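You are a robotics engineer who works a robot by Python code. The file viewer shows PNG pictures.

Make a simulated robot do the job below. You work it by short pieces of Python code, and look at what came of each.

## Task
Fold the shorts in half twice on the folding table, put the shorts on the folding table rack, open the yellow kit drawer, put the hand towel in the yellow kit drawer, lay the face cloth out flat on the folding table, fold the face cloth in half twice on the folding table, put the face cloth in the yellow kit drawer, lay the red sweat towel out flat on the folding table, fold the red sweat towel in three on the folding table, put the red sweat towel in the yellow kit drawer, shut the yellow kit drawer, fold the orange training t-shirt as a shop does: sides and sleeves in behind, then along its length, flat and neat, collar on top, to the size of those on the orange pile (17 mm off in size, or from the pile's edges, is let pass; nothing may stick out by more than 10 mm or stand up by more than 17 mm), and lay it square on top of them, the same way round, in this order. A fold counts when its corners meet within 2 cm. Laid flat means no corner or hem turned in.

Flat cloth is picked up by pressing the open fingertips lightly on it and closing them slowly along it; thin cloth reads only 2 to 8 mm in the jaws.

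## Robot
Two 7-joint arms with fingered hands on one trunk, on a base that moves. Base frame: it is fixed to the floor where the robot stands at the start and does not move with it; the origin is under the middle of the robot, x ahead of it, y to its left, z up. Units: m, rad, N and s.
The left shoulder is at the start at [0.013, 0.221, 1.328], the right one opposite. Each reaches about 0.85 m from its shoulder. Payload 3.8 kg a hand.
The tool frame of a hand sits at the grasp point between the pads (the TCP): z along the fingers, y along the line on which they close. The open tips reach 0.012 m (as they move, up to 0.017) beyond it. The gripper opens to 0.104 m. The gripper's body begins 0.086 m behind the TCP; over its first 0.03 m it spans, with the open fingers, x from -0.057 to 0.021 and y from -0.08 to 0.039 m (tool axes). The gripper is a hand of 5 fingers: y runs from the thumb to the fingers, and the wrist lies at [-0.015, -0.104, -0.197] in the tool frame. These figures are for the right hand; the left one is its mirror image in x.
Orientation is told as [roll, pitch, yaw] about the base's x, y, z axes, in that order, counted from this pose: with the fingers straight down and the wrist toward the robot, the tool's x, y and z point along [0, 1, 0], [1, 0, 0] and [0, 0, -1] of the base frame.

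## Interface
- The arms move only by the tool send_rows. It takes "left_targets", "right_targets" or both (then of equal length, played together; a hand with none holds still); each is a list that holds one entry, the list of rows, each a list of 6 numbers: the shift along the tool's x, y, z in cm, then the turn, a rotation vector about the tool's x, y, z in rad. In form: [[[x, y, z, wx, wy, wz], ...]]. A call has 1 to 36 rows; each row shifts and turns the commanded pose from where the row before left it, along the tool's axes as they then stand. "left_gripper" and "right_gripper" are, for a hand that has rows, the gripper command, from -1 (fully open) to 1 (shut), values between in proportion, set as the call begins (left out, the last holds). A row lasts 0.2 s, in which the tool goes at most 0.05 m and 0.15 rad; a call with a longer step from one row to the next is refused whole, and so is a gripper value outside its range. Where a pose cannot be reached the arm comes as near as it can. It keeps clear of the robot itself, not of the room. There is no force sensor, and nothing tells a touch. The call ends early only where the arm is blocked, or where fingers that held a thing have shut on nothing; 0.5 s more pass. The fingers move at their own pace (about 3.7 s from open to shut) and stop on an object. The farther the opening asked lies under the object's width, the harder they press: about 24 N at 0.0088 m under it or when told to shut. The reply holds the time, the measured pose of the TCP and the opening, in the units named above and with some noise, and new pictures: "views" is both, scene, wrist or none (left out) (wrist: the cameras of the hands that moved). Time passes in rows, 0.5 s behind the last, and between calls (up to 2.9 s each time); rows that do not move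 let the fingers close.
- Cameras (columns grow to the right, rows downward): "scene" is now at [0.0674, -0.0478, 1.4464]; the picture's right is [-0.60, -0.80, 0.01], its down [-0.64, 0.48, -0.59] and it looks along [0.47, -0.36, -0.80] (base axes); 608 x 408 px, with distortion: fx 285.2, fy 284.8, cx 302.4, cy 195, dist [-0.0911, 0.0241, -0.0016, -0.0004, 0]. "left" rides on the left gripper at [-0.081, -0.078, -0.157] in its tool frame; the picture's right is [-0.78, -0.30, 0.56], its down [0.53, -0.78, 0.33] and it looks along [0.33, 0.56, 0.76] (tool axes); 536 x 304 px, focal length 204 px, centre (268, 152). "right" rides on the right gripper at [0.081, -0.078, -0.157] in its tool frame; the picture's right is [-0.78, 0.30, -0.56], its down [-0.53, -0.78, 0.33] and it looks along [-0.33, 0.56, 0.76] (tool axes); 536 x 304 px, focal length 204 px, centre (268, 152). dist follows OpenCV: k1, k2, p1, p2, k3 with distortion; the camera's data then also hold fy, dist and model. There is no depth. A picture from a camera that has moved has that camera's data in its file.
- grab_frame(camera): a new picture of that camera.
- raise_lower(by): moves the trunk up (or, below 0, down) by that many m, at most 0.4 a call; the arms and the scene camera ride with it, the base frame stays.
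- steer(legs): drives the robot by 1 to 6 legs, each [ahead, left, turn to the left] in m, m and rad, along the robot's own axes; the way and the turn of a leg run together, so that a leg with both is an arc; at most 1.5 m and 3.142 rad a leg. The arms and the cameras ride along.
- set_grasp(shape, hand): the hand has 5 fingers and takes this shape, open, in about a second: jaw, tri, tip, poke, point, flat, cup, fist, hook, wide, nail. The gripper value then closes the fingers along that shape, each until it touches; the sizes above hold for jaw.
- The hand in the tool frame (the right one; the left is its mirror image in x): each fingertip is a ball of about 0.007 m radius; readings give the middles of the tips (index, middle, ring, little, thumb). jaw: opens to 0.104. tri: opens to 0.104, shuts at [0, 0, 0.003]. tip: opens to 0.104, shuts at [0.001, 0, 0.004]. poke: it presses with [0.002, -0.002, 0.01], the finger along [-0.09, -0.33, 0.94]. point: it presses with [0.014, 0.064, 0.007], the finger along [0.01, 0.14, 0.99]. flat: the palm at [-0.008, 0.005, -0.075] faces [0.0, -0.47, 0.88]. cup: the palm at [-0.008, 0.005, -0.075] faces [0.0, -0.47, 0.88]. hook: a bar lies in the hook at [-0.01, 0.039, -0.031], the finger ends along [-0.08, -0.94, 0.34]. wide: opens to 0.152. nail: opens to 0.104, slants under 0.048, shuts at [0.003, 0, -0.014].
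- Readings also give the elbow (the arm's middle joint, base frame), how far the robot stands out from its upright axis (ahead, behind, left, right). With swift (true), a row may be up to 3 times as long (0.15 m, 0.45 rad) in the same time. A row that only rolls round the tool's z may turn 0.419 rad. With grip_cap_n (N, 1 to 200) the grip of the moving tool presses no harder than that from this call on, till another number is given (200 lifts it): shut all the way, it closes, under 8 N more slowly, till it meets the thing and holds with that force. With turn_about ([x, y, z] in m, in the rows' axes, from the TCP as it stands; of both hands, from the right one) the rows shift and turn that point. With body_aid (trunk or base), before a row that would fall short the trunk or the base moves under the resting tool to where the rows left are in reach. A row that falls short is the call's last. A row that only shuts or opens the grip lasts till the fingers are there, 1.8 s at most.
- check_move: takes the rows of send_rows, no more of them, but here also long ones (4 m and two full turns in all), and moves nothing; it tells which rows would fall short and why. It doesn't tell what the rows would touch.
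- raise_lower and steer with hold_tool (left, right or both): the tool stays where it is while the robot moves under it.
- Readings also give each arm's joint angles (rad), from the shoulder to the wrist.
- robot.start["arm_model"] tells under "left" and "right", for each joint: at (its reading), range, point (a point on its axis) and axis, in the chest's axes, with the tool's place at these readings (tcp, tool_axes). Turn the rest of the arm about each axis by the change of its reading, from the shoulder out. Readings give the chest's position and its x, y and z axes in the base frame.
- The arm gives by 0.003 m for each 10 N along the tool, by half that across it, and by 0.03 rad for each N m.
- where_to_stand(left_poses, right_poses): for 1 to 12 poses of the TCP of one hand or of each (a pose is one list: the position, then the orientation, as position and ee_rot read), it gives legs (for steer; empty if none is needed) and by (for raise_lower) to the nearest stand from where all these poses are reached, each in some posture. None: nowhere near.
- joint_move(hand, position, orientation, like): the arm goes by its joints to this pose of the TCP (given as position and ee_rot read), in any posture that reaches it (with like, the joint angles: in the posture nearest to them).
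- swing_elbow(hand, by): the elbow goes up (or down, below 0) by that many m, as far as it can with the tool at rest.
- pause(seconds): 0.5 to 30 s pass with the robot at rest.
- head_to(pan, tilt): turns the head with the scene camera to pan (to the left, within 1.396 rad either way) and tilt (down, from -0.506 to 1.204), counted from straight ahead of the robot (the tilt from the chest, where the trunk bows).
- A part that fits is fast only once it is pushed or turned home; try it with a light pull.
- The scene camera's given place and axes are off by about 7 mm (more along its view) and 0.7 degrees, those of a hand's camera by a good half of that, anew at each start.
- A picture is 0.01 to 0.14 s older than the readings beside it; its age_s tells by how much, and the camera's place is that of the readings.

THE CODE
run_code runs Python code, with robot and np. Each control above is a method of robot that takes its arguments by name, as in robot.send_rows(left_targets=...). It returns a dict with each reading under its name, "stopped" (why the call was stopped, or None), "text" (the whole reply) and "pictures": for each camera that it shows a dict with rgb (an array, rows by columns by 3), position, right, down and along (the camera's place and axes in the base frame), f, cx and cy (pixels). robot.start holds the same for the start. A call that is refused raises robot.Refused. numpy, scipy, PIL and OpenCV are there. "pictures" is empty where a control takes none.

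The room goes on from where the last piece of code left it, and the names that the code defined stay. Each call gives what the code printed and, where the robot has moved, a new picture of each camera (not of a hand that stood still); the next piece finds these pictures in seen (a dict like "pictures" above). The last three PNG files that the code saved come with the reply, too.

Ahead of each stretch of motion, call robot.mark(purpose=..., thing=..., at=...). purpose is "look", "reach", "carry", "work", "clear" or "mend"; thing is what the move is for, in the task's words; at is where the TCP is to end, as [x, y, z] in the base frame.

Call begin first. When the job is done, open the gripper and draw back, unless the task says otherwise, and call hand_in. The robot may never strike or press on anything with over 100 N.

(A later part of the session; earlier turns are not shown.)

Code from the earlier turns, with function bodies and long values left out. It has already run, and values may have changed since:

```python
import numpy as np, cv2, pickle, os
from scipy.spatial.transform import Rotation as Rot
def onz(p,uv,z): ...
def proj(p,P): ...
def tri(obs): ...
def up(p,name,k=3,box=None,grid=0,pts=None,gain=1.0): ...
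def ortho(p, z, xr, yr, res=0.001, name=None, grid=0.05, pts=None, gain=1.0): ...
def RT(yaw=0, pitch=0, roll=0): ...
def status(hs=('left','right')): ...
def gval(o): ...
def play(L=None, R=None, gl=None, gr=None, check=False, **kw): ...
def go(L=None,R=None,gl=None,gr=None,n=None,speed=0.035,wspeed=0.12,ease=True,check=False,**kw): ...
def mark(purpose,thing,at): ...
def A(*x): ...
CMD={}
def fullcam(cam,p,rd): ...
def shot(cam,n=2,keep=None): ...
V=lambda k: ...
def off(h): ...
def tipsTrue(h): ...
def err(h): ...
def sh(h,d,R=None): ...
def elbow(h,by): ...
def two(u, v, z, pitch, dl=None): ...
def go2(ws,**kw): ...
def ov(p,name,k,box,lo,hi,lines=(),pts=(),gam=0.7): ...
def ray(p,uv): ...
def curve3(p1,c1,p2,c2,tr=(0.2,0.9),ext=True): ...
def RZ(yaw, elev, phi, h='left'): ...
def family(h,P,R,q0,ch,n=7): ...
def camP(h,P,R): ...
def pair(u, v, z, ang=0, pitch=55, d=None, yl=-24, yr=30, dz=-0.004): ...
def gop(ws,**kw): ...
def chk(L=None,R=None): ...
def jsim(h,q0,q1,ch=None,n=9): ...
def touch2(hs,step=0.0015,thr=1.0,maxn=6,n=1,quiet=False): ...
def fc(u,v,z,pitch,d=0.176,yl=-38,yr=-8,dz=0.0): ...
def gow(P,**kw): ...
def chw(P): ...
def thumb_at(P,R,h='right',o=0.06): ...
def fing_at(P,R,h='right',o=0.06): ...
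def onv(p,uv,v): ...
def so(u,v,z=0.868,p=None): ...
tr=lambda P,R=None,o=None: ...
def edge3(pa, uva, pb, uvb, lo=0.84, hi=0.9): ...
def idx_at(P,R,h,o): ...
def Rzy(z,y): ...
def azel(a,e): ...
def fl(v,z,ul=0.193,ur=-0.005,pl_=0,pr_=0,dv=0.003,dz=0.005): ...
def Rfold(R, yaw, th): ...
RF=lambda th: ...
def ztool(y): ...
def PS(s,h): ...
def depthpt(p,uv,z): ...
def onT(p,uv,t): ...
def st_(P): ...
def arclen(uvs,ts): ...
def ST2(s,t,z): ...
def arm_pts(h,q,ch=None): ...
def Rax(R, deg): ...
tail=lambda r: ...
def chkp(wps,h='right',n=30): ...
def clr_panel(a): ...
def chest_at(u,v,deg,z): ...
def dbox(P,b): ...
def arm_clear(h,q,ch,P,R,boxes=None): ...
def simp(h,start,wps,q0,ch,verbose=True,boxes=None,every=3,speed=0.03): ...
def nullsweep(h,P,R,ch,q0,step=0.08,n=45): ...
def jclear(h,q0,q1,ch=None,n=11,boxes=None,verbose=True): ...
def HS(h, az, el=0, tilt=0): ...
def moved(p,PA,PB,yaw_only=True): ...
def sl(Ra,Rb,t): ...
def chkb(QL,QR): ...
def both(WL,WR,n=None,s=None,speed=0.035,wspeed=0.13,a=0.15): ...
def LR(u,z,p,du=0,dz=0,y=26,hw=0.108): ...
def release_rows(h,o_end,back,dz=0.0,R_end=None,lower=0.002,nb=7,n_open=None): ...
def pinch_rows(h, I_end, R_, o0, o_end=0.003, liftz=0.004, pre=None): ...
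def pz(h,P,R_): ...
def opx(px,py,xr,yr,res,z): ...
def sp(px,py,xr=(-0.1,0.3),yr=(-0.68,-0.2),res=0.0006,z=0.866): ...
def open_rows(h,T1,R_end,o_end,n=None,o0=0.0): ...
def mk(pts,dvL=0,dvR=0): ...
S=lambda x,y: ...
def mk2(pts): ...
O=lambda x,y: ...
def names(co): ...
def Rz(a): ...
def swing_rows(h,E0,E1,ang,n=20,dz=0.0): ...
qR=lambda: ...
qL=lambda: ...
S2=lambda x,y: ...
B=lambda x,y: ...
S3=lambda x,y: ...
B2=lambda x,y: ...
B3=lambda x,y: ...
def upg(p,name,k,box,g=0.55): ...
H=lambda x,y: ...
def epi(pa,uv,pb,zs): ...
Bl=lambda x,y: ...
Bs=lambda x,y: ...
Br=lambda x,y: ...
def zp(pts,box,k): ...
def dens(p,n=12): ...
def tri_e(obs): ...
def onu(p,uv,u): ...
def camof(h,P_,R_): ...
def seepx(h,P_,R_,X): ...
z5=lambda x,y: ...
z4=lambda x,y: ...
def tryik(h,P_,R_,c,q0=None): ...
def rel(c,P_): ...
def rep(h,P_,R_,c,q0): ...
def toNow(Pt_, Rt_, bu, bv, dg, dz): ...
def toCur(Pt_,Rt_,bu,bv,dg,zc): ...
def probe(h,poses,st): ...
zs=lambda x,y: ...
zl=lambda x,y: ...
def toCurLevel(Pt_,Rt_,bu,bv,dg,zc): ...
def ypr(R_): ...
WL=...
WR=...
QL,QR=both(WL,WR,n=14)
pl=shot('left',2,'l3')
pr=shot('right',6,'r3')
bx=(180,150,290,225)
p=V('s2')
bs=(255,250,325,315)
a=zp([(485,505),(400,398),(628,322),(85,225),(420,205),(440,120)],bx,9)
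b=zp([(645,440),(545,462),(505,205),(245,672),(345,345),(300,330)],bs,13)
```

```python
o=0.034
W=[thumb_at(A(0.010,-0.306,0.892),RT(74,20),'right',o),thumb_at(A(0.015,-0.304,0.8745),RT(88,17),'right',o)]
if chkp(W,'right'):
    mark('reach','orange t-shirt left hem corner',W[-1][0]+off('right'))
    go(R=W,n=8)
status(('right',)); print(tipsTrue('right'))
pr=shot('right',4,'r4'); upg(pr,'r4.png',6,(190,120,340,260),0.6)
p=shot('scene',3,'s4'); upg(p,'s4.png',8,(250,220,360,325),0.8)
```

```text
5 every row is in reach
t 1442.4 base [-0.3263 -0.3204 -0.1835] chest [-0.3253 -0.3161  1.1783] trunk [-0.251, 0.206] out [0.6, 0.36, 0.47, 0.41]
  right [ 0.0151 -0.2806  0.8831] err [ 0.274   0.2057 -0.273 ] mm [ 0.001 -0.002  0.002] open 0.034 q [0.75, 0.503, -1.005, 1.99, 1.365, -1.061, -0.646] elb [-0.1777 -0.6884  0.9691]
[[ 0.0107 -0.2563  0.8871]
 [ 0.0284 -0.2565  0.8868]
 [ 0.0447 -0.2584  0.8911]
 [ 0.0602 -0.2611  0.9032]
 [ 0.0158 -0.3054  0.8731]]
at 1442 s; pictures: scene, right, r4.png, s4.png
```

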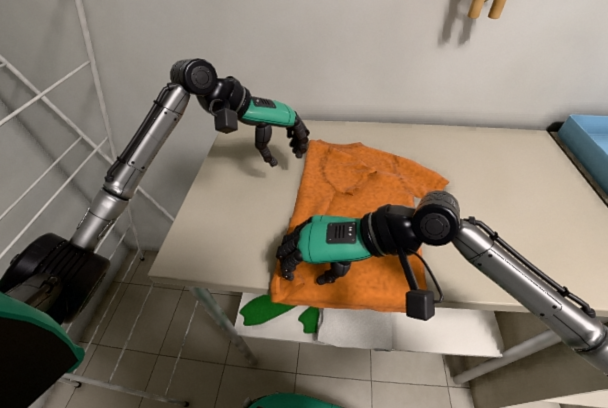

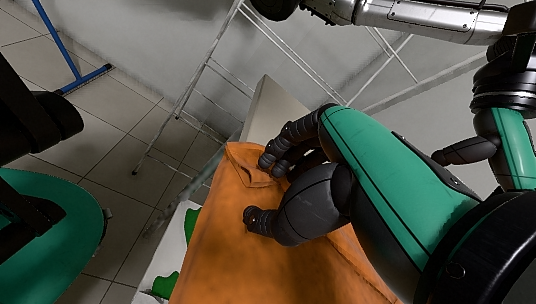

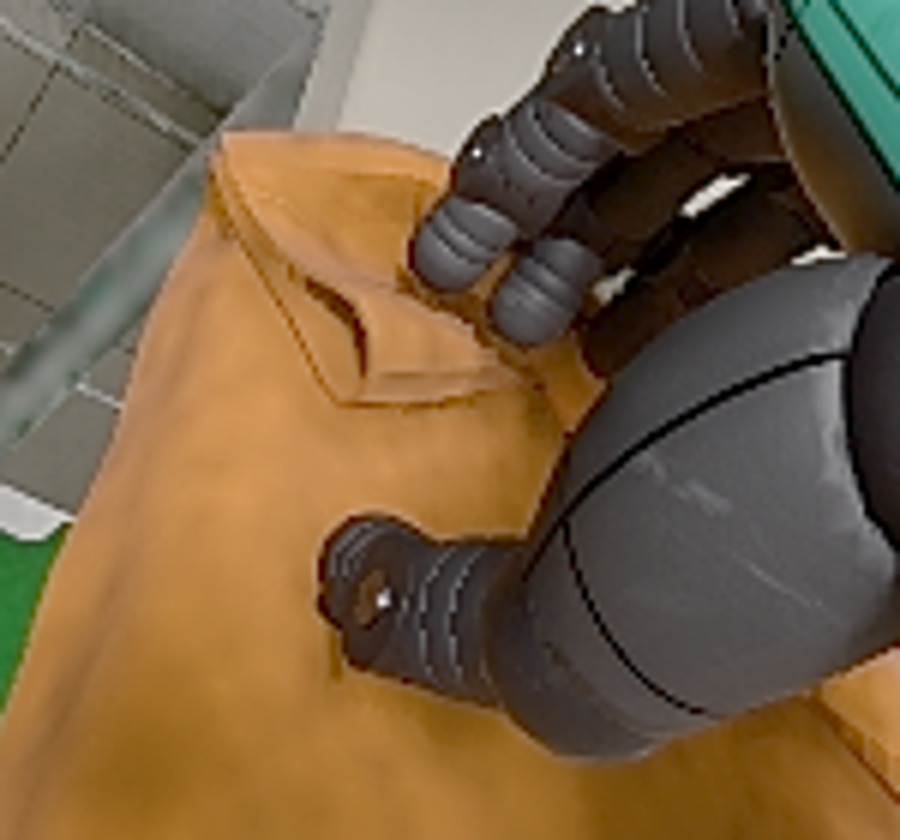

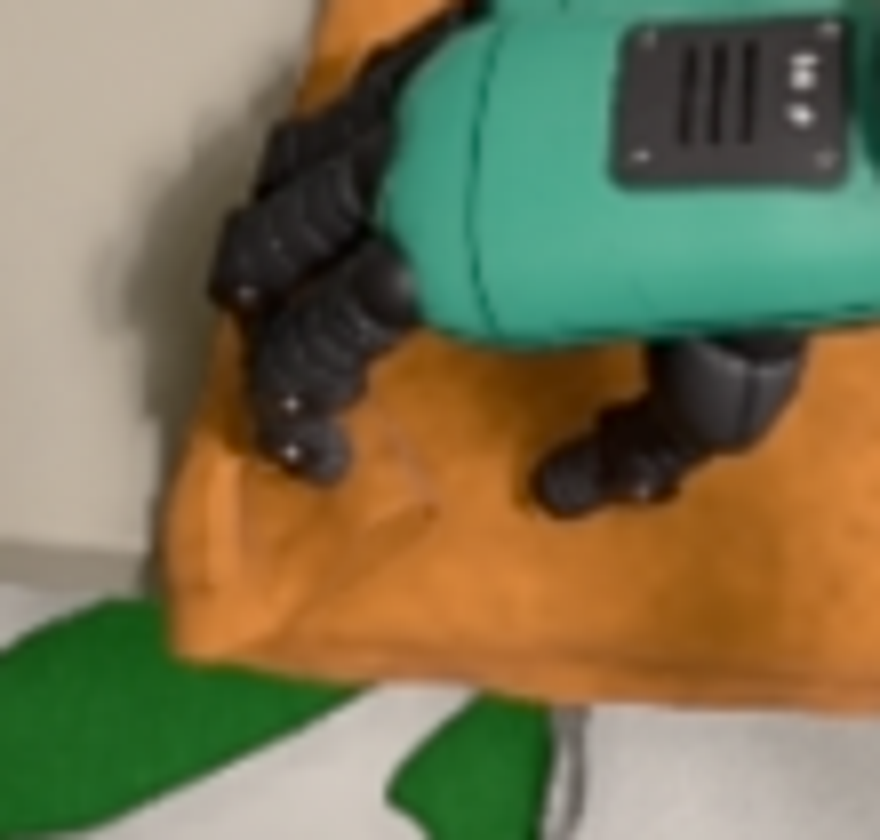

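```python
print(tri([(pr,zp([(345,402)],(190,120),6)[0]),(p,zp([(432,512)],(250,220),8)[0])]))
mark('work','orange t-shirt left hem corner',(0.012,-0.268,0.888))
rows=[]; n=7
for k in range(n):
    o_=max(0.003,0.034-max(0,0.0056*(k+1)-0.001)); fr=(0.034-o_)/0.031
    rows.append(thumb_at(A(0.015-0.001*fr,-0.304+0.030*fr,0.8755),RT(88,17-5*min(1,2*fr)),'right',o_))
rows+= [rows[-1]]*2
play(R=rows,gr=1)
print(tipsTrue('right')); status(('right',))
pr=shot('right',3,'r4'); upg(pr,'r4.png',6,(190,120,340,260),0.6)
P_,R_=CMD['right']
go(R=[(P_+A(-0.004,-0.005,0.012),R_)],n=3)
pr=shot('right',4,'r5'); upg(pr,'r5.png',6,(190,120,340,260),0.6)
p=shot('scene',3,'s4'); upg(p,'s4.png',8,(250,220,360,325),0.8)
```

```text
(array([ 0.0083, -0.2788,  0.8704]), [array([0.4, 0.1]), array([-0. ,  0.2])])
[[ 0.0089 -0.2582  0.8753]
 [ 0.025  -0.2661  0.8764]
 [ 0.0416 -0.2662  0.879 ]
 [ 0.0566 -0.2682  0.8911]
 [ 0.016  -0.2605  0.8795]]
t 1444.7 base [-0.3263 -0.3204 -0.1835] chest [-0.3254 -0.3161  1.1784] trunk [-0.251, 0.206] out [0.6, 0.36, 0.47, 0.39]
  right [ 0.0122 -0.2648  0.8789] err [-0.6408 -0.2423 -0.5565] mm [-0.     0.004  0.003] open 0.0 q [0.808, 0.431, -1.065, 1.969, 1.267, -1.121, -0.536] elb [-0.1585 -0.6715  0.9709]
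at 1446 s; pictures: scene, right, r4.png, r5.png, s4.png
```

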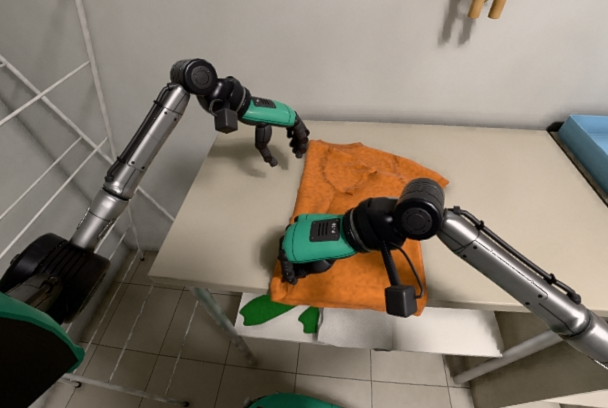

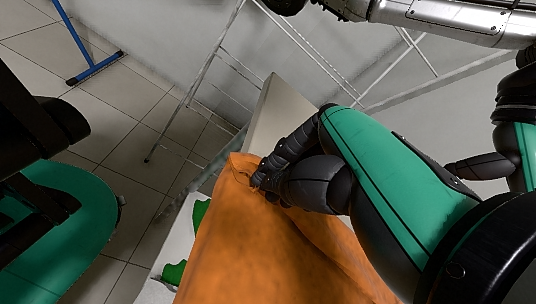

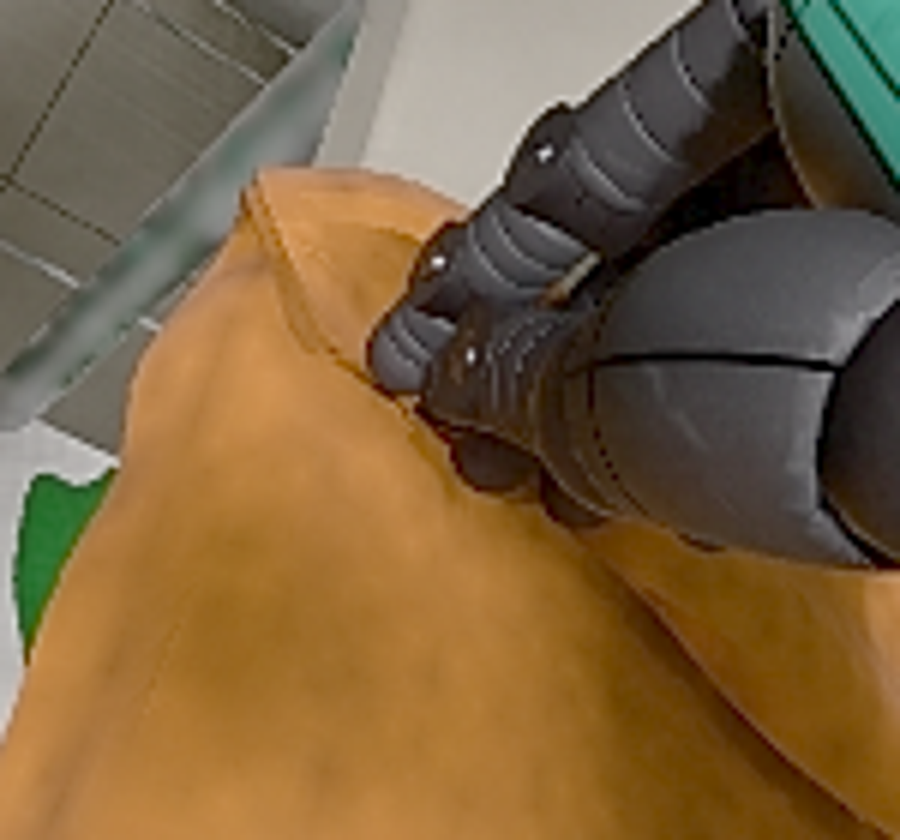

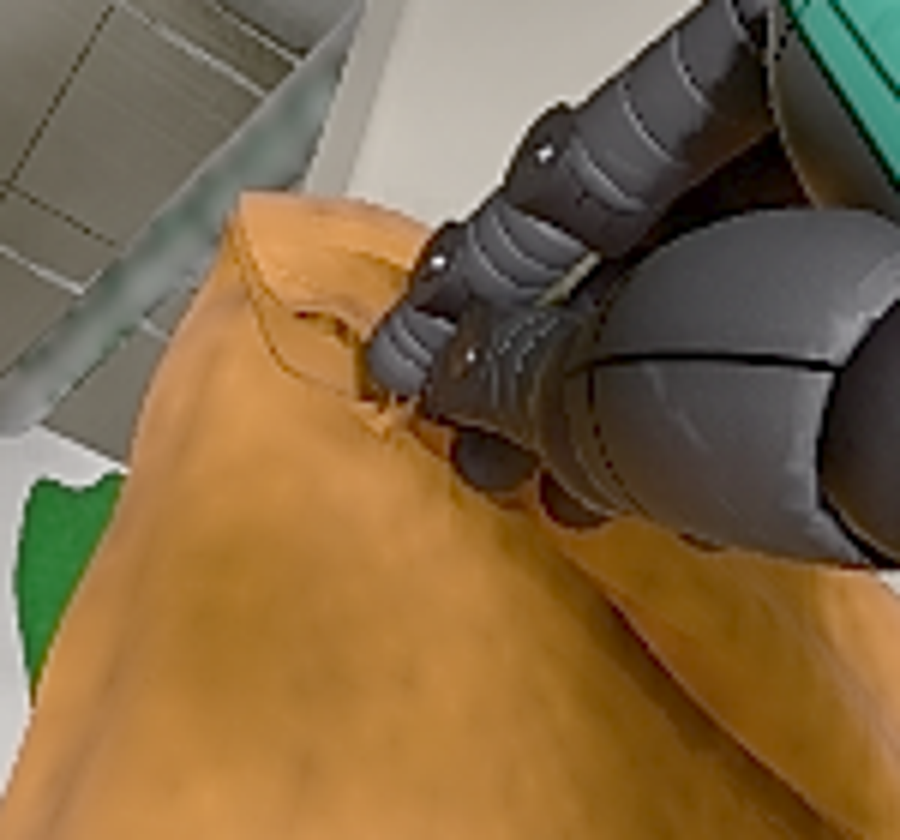

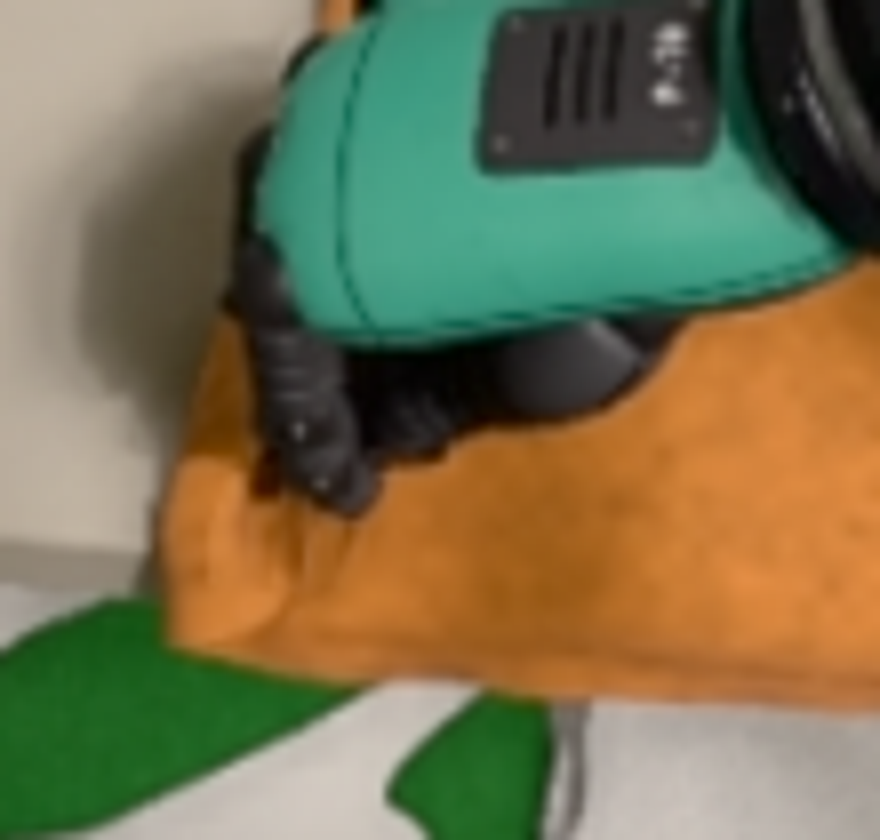

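```python
mark('work','orange t-shirt left hem corner',(-0.012,-0.285,0.892))
go(R=[pz('right',(-0.010,-0.284,0.893),RT(80,14))],n=5)
status(('right',))
pr=shot('right',4,'r5'); upg(pr,'r5.png',6,(190,120,340,260),0.6)
p=shot('scene',3,'s4'); upg(p,'s4.png',8,(250,220,360,325),0.8)
pl=shot('left',2,'l3'); up(pl,'l3.png',4,box=(336,100,536,260))
```

```text
t 1447.5 base [-0.3263 -0.3204 -0.1835] chest [-0.3253 -0.3161  1.1783] trunk [-0.251, 0.206] out [0.6, 0.36, 0.47, 0.42]
  right [-0.0113 -0.2828  0.8922] err [ 0.1894  0.4013 -0.3979] mm [-0.002  0.002  0.002] open 0.0 q [0.721, 0.557, -1.03, 2.173, 1.138, -1.063, -0.342] elb [-0.1909 -0.7004  0.9689]
at 1448 s; pictures: scene, right, r5.png, s4.png, l3.png
```

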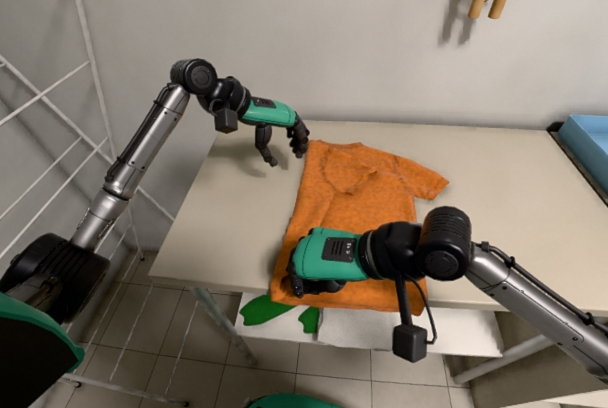

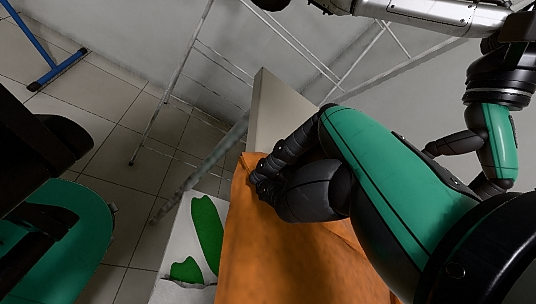

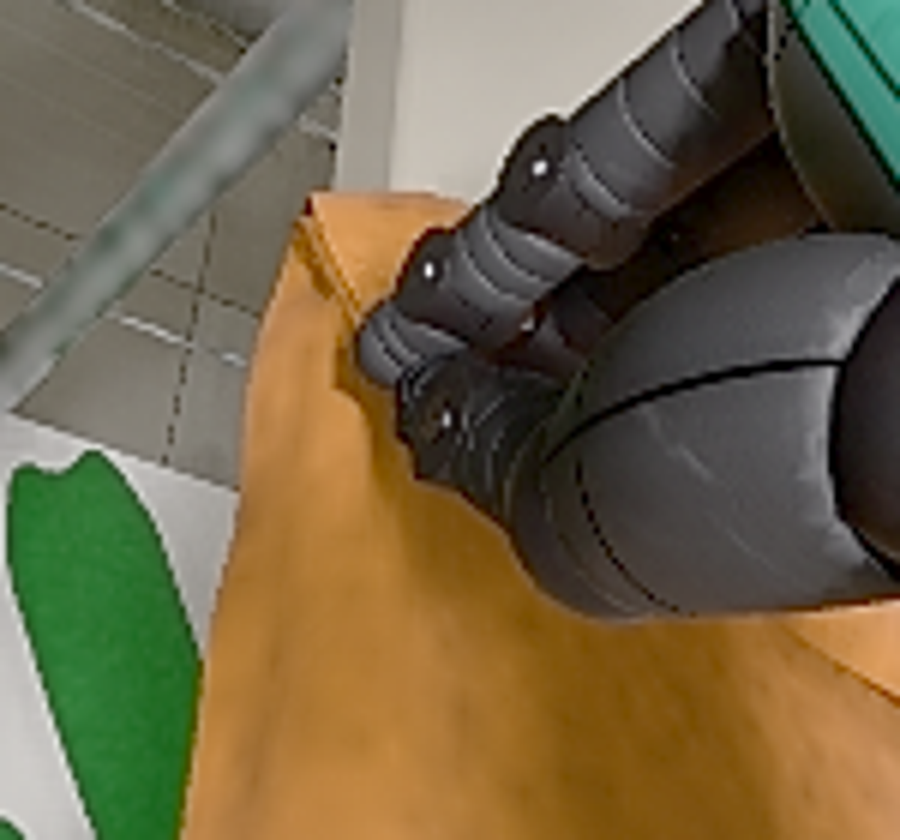

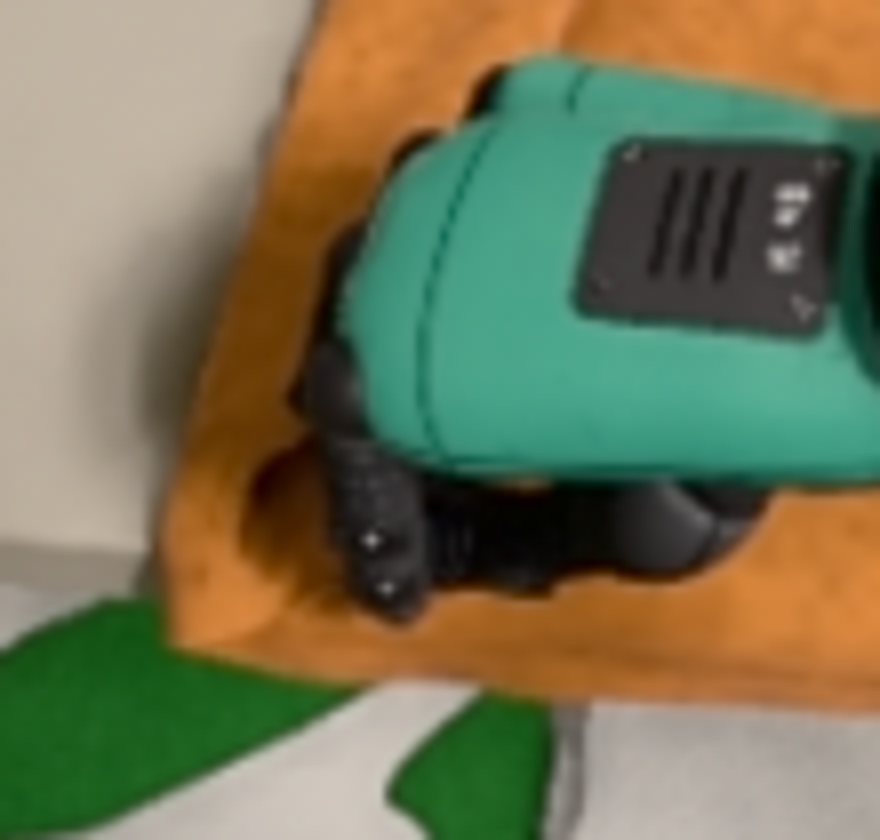

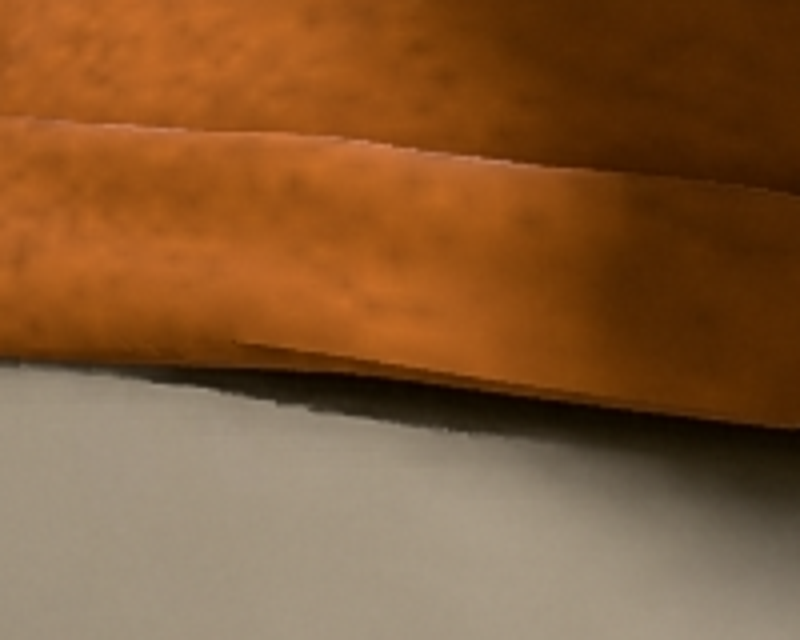

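```python
go(R=[pz('right',(-0.026,-0.300,0.890),RT(76,16))],n=5)
status(('right',)); print(tipsTrue('right'))
pr=shot('right',4,'r5'); upg(pr,'r5.png',6,(190,120,340,260),0.6)
p=shot('scene',3,'s4'); upg(p,'s4.png',8,(250,220,360,325),0.7)
print((proj(pr,A(0.008,-0.279,0.871))-A(190,120))*6,(proj(p,A(0.008,-0.279,0.871))-A(250,220))*8)
```

```text
t 1448.9 base [-0.3263 -0.3204 -0.1835] chest [-0.3255 -0.3162  1.1783] trunk [-0.251, 0.206] out [0.6, 0.36, 0.47, 0.44]
  right [-0.0274 -0.2988  0.889 ] err [-0.001   0.5205 -0.6005] mm [0.001 0.005 0.001] open 0.0 q [0.63, 0.661, -1.0, 2.274, 1.086, -0.988, -0.295] elb [-0.2208 -0.7216  0.9689]
[[-0.0316 -0.2916  0.8859]
 [-0.0122 -0.2988  0.886 ]
 [ 0.0017 -0.3016  0.8904]
 [ 0.0166 -0.3078  0.9014]
 [-0.0257 -0.3011  0.8886]]
[520.2206 395.522 ] [428.2333 509.7817]
at 1449 s; pictures: scene, right, r5.png, s4.png
```

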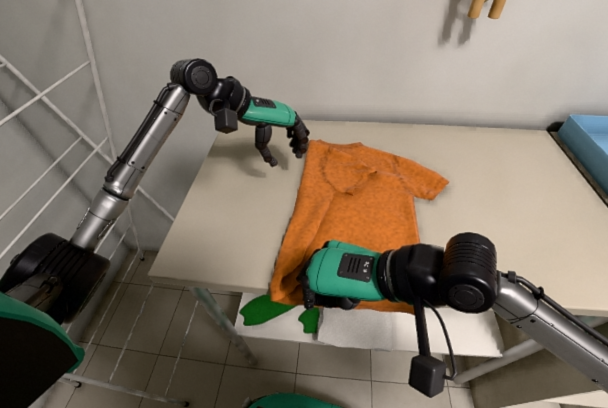

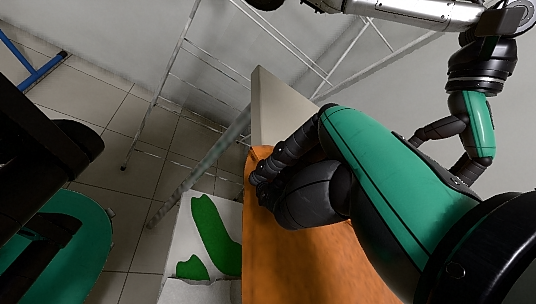

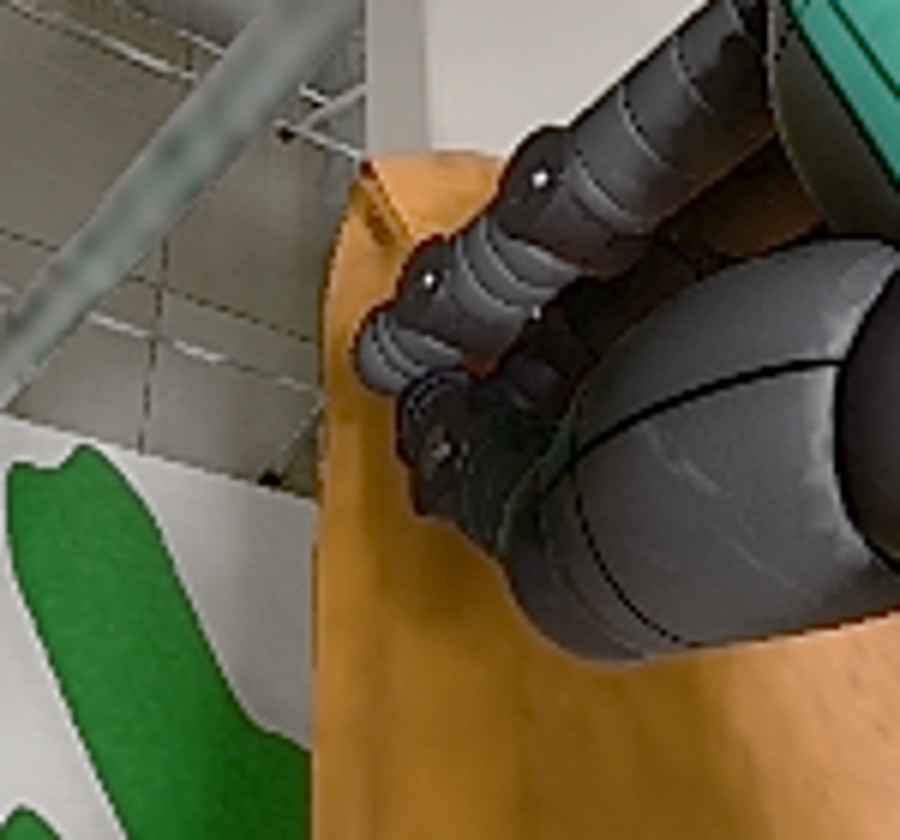

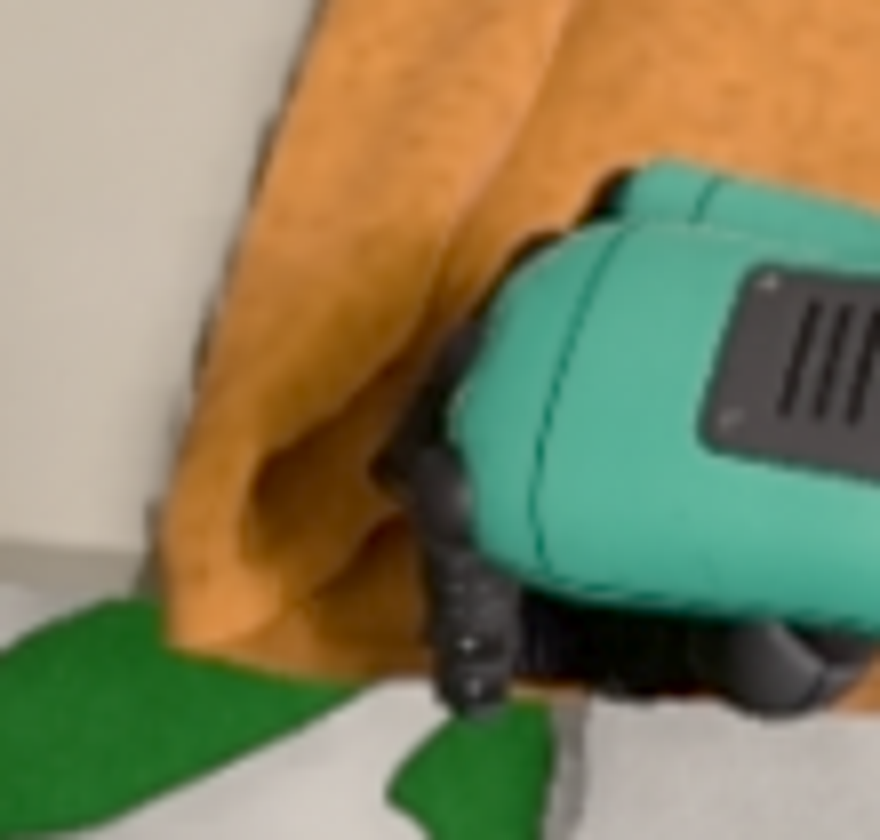

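```python
mark('mend','orange t-shirt left hem corner',(-0.012,-0.295,0.905))
W=[pz('right',(-0.022,-0.305,0.900),RT(62,26)),pz('right',(-0.014,-0.298,0.905),RT(48,36))]
if chkp(W,'right'): go(R=W,n=8,gr=gval(0.04))
status(('right',)); print(tipsTrue('right'))
pr=shot('right',6,'r6'); bx=(190,120,320,240); upg(pr,'r6.png',8,bx,0.6)
p=shot('scene',4,'s6'); bs=(255,240,335,320); upg(p,'s6.png',11,bs,0.7)
```

```text
5 every row is in reach
t 1450.9 base [-0.3263 -0.3204 -0.1835] chest [-0.3255 -0.316   1.1783] trunk [-0.251, 0.206] out [0.6, 0.36, 0.47, 0.45]
  right [-0.015  -0.2974  0.904 ] err [ 0.3458  0.0067 -0.5908] mm [-0.     0.005  0.005] open 0.0388 q [0.068, 0.656, -0.822, 2.449, 0.318, -0.613, 0.099] elb [-0.3451 -0.7002  0.9288]
[[-0.0031 -0.2739  0.9178]
 [ 0.0102 -0.2865  0.9178]
 [ 0.0217 -0.2984  0.9209]
 [ 0.0292 -0.3128  0.9318]
 [-0.0281 -0.3133  0.8866]]
at 1451 s; pictures: scene, right, r6.png, s6.png
```

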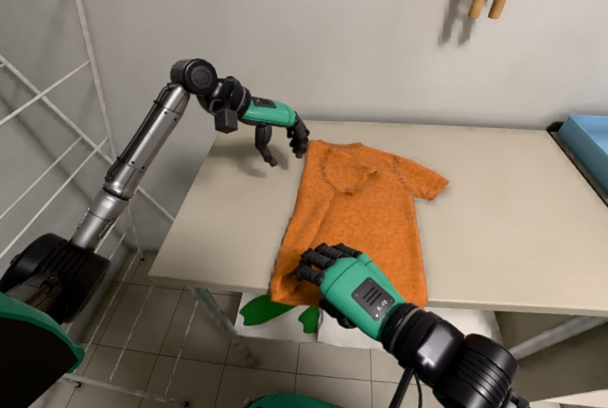

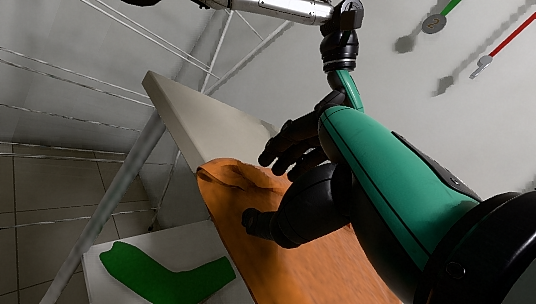

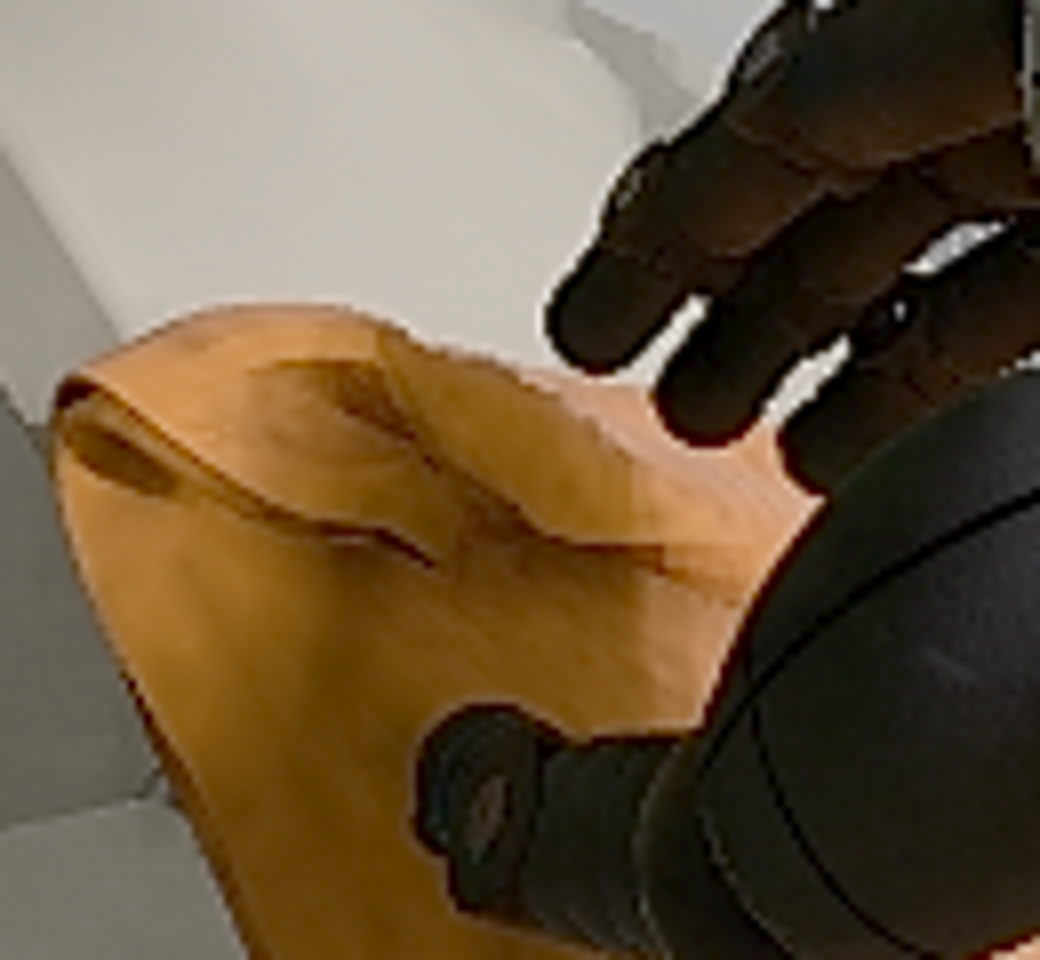

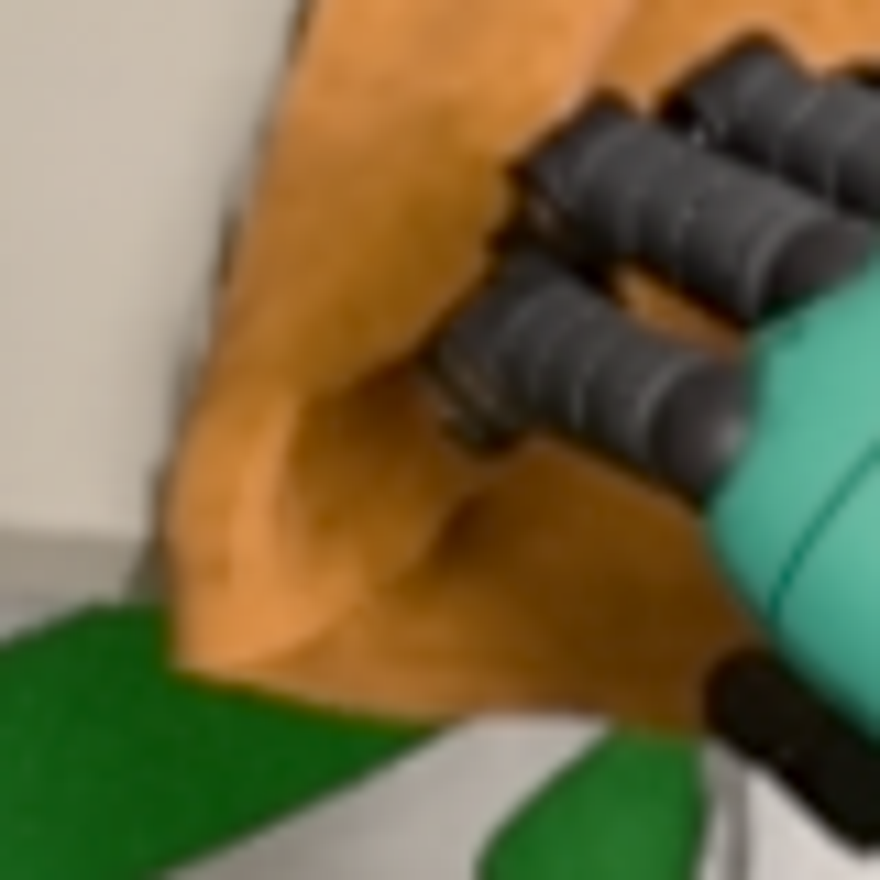

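```python
for n,q,z in [('corner',(440,570),0.869),('hem1',(380,533),0.872),('hem2',(280,522),0.869),('hem3',(170,450),0.866),('pleat1',(540,540),0.872),('pleat2',(400,425),0.874),('pleat3',(740,600),0.868),('pleat3',(660,545),0.872)]:
    print(n,np.round(onz(pr,zp([q],bx,8)[0],z),4))
print(tri([(pr,zp([(380,533)],bx,8)[0]),(p,zp([(475,495)],bs,11)[0])]))
ortho(pr,0.869,(-0.05,0.09),(-0.33,-0.19),0.0002,'o1.png',0.01,gain=1.8)
ortho(p,0.869,(-0.05,0.09),(-0.33,-0.19),0.0002,'o2.png',0.01,gain=1.2)
```

```text
corner [ 0.0151 -0.2728  0.869 ]
hem1 [ 0.0032 -0.2682  0.872 ]
hem2 [-0.01   -0.2631  0.869 ]
hem3 [-0.0173 -0.2478  0.866 ]
pleat1 [ 0.0383 -0.2711  0.872 ]
pleat2 [ 0.0207 -0.2497  0.874 ]
pleat3 [ 0.0925 -0.284   0.868 ]
pleat3 [ 0.0714 -0.2737  0.872 ]
(array([ 0.0047, -0.2687,  0.8716]), [array([1. , 0.6]), array([-0.6,  0.4])])
at 1451 s; pictures: o1.png, o2.png
```

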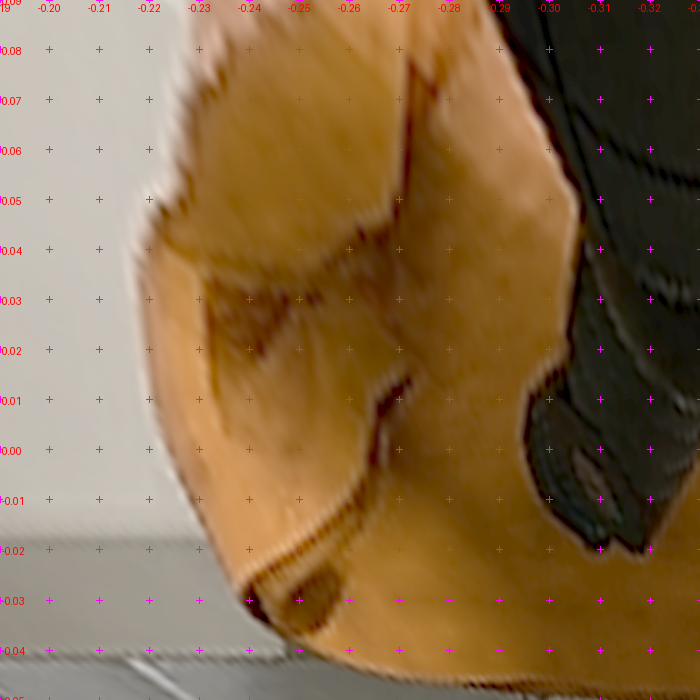

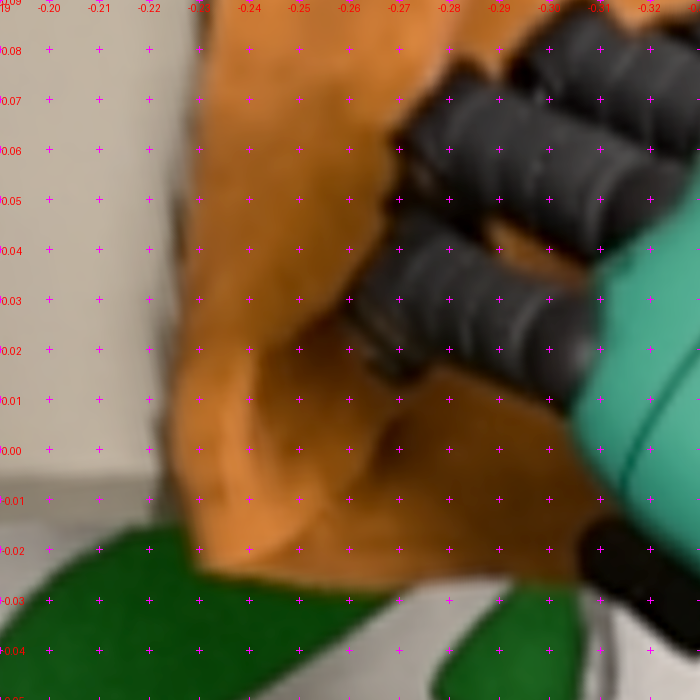

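```python
oL=0.036; oR=0.04
WL=[thumb_at(A(0.16,-0.24,0.915),RT(-68,10),'left',oL),thumb_at(A(0.138,-0.254,0.877),RT(-74,12),'left',oL)]
WR=[thumb_at(A(0.005,-0.280,0.895),RT(54,32),'right',oR),thumb_at(A(0.018,-0.263,0.877),RT(56,28),'right',oR)]
QL,QR=both(WL,WR,n=9)
if chkb(QL,QR):
    mark('mend','orange t-shirt left hem corner',WR[-1][0]+off('right'))
    play(L=QL,R=QR)
    print(tipsTrue('left')[4],tipsTrue('right')[4])
    touch2(['left','right'],step=0.0015,thr=1.0,maxn=7)
status(); print(tipsTrue('left')[4],tipsTrue('right')[4])
pr=shot('right',4,'r6'); bx=(190,130,320,260); upg(pr,'r6.png',7,bx,0.6)
p=shot('scene',3,'s6'); up(p,'s6.png',4,box=(200,120,420,340))
```

```text
left max step 1.79 0.04
right max step 1.17 0.028
['every row is in reach']
[ 0.138  -0.2545  0.875 ] [ 0.0184 -0.2639  0.8763]
[('l', np.float64(0.885), np.float64(-1.6)), ('r', np.float64(0.8898), np.float64(-0.3))]
[('l', np.float64(0.8835), np.float64(-1.2)), ('r', np.float64(0.8883), np.float64(-0.1))]
[('l', np.float64(0.882), np.float64(-0.7)), ('r', np.float64(0.8868), np.float64(-0.0))]
[('l', np.float64(0.8805), np.float64(0.4)), ('r', np.float64(0.8853), np.float64(0.5))]
[('r', np.float64(0.8838), np.float64(2.0))]
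t 1456.4 base [-0.3263 -0.3204 -0.1835] chest [-0.3262 -0.3162  1.1787] trunk [-0.251, 0.206] out [0.52, 0.36, 0.46, 0.39]
  left [ 0.1448 -0.2784  0.8808] err [0.0935 0.2698 0.3263] mm [ 0.003  0.002 -0.   ] open 0.0372 q [0.349, 0.63, -0.274, 1.99, 1.204, -1.253, -0.593] elb [-0.135   0.0419  0.947 ]
  right [ 0.0298 -0.2445  0.8858] err [-0.6459 -0.7527  1.9726] mm [0.001 0.001 0.002] open 0.0396 q [0.414, 0.442, -0.969, 2.183, 0.534, -0.805, 0.002] elb [-0.2485 -0.6592  0.9169]
[ 0.1384 -0.2541  0.8705] [ 0.0187 -0.2629  0.8719]
at 1456 s; pictures: scene, right, left, r6.png, s6.png
```

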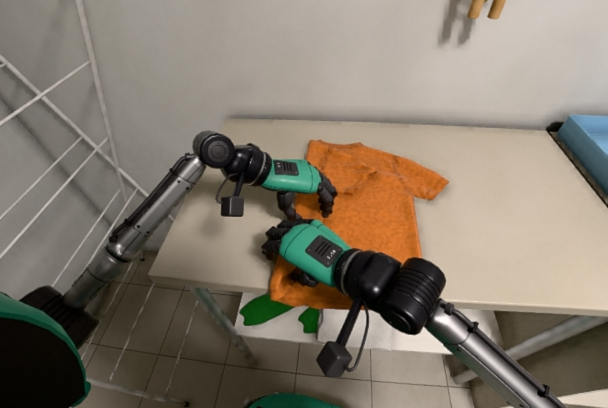

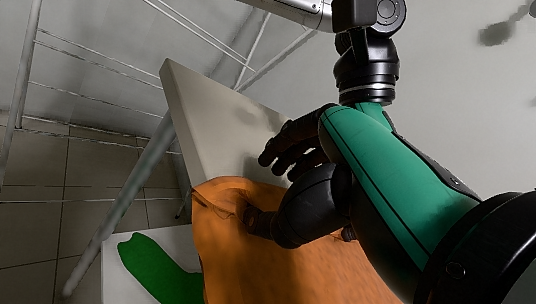

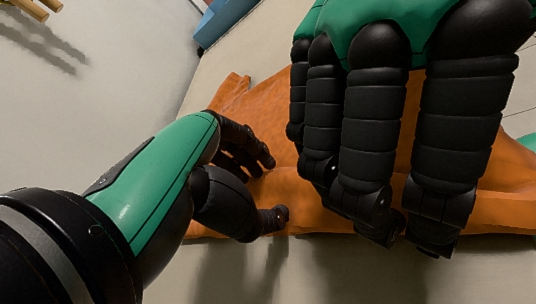

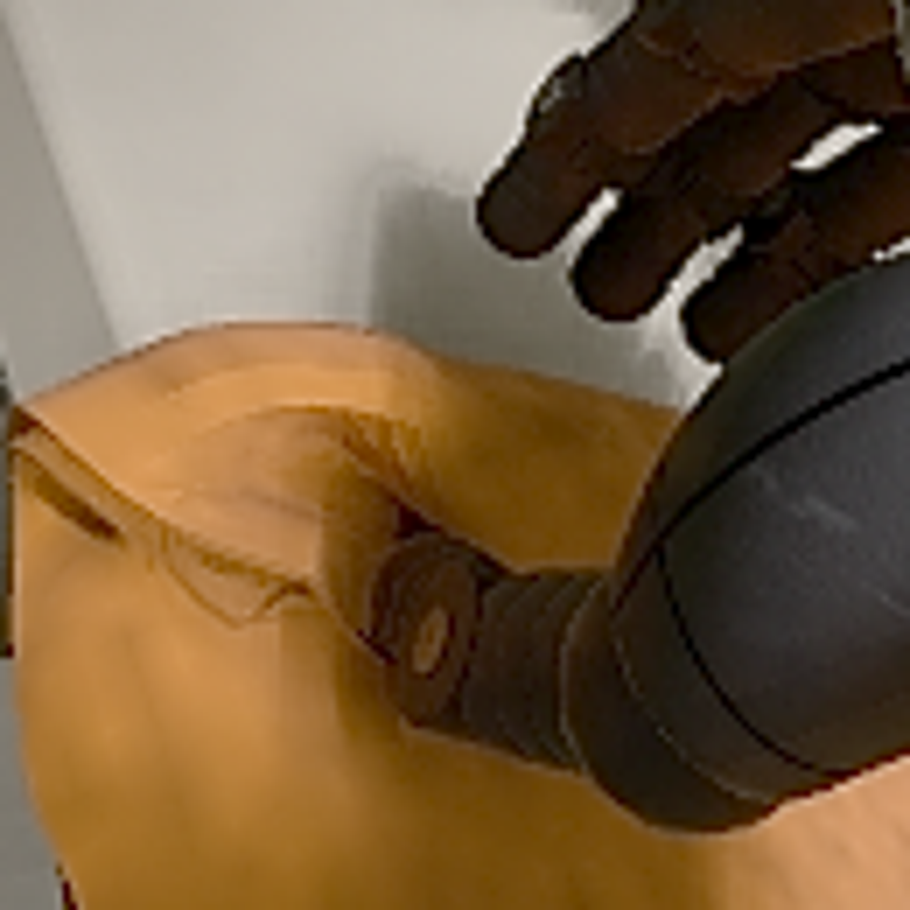

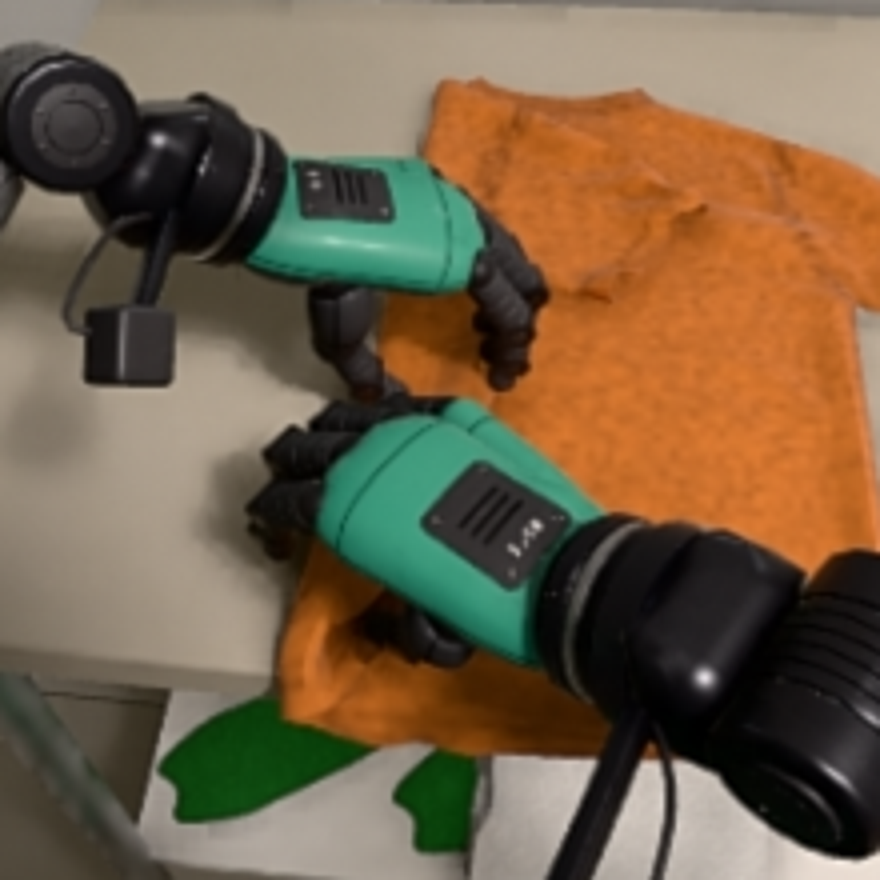

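```python
PL,RL=CMD['left']; PR,RR=CMD['right']
mark('mend','orange t-shirt left hem corner',PR+off('right')+A(-0.021,-0.009,0))
QL=[(PL-A(0,0,0.0015),RL)]*8
QR=[(PR+A(0,0,0.0007),RR)]+[(PR+A(-0.021*k/7,-0.009*k/7,0.0007),RR) for k in range(1,8)]
play(L=QL,R=QR)
status(); print(tipsTrue('left')[4],tipsTrue('right')[4])
pr=shot('right',4,'r6'); bx=(190,130,320,260); upg(pr,'r6.png',7,bx,0.6)
p=shot('scene',3,'s6'); bs=(255,240,335,320); upg(p,'s6.png',11,bs,0.7)
```

```text
t 1458.5 base [-0.3263 -0.3204 -0.1835] chest [-0.3261 -0.316   1.1786] trunk [-0.251, 0.206] out [0.52, 0.36, 0.46, 0.41]
  left [ 0.1442 -0.2786  0.879 ] err [-0.4501  0.059   0.0263] mm [ 0.002  0.004 -0.001] open 0.0284 q [0.344, 0.628, -0.274, 1.988, 1.204, -1.25, -0.599] elb [-0.1361  0.0421  0.9459]
  right [ 0.0089 -0.2526  0.8847] err [-0.5188  0.1719  0.1726] mm [ 0.    -0.     0.001] open 0.0416 q [0.358, 0.494, -0.967, 2.257, 0.501, -0.799, 0.016] elb [-0.2668 -0.6702  0.9181]
[ 0.1375 -0.2603  0.8705] [-0.0061 -0.2734  0.8687]
at 1459 s; pictures: scene, right, left, r6.png, s6.png
```

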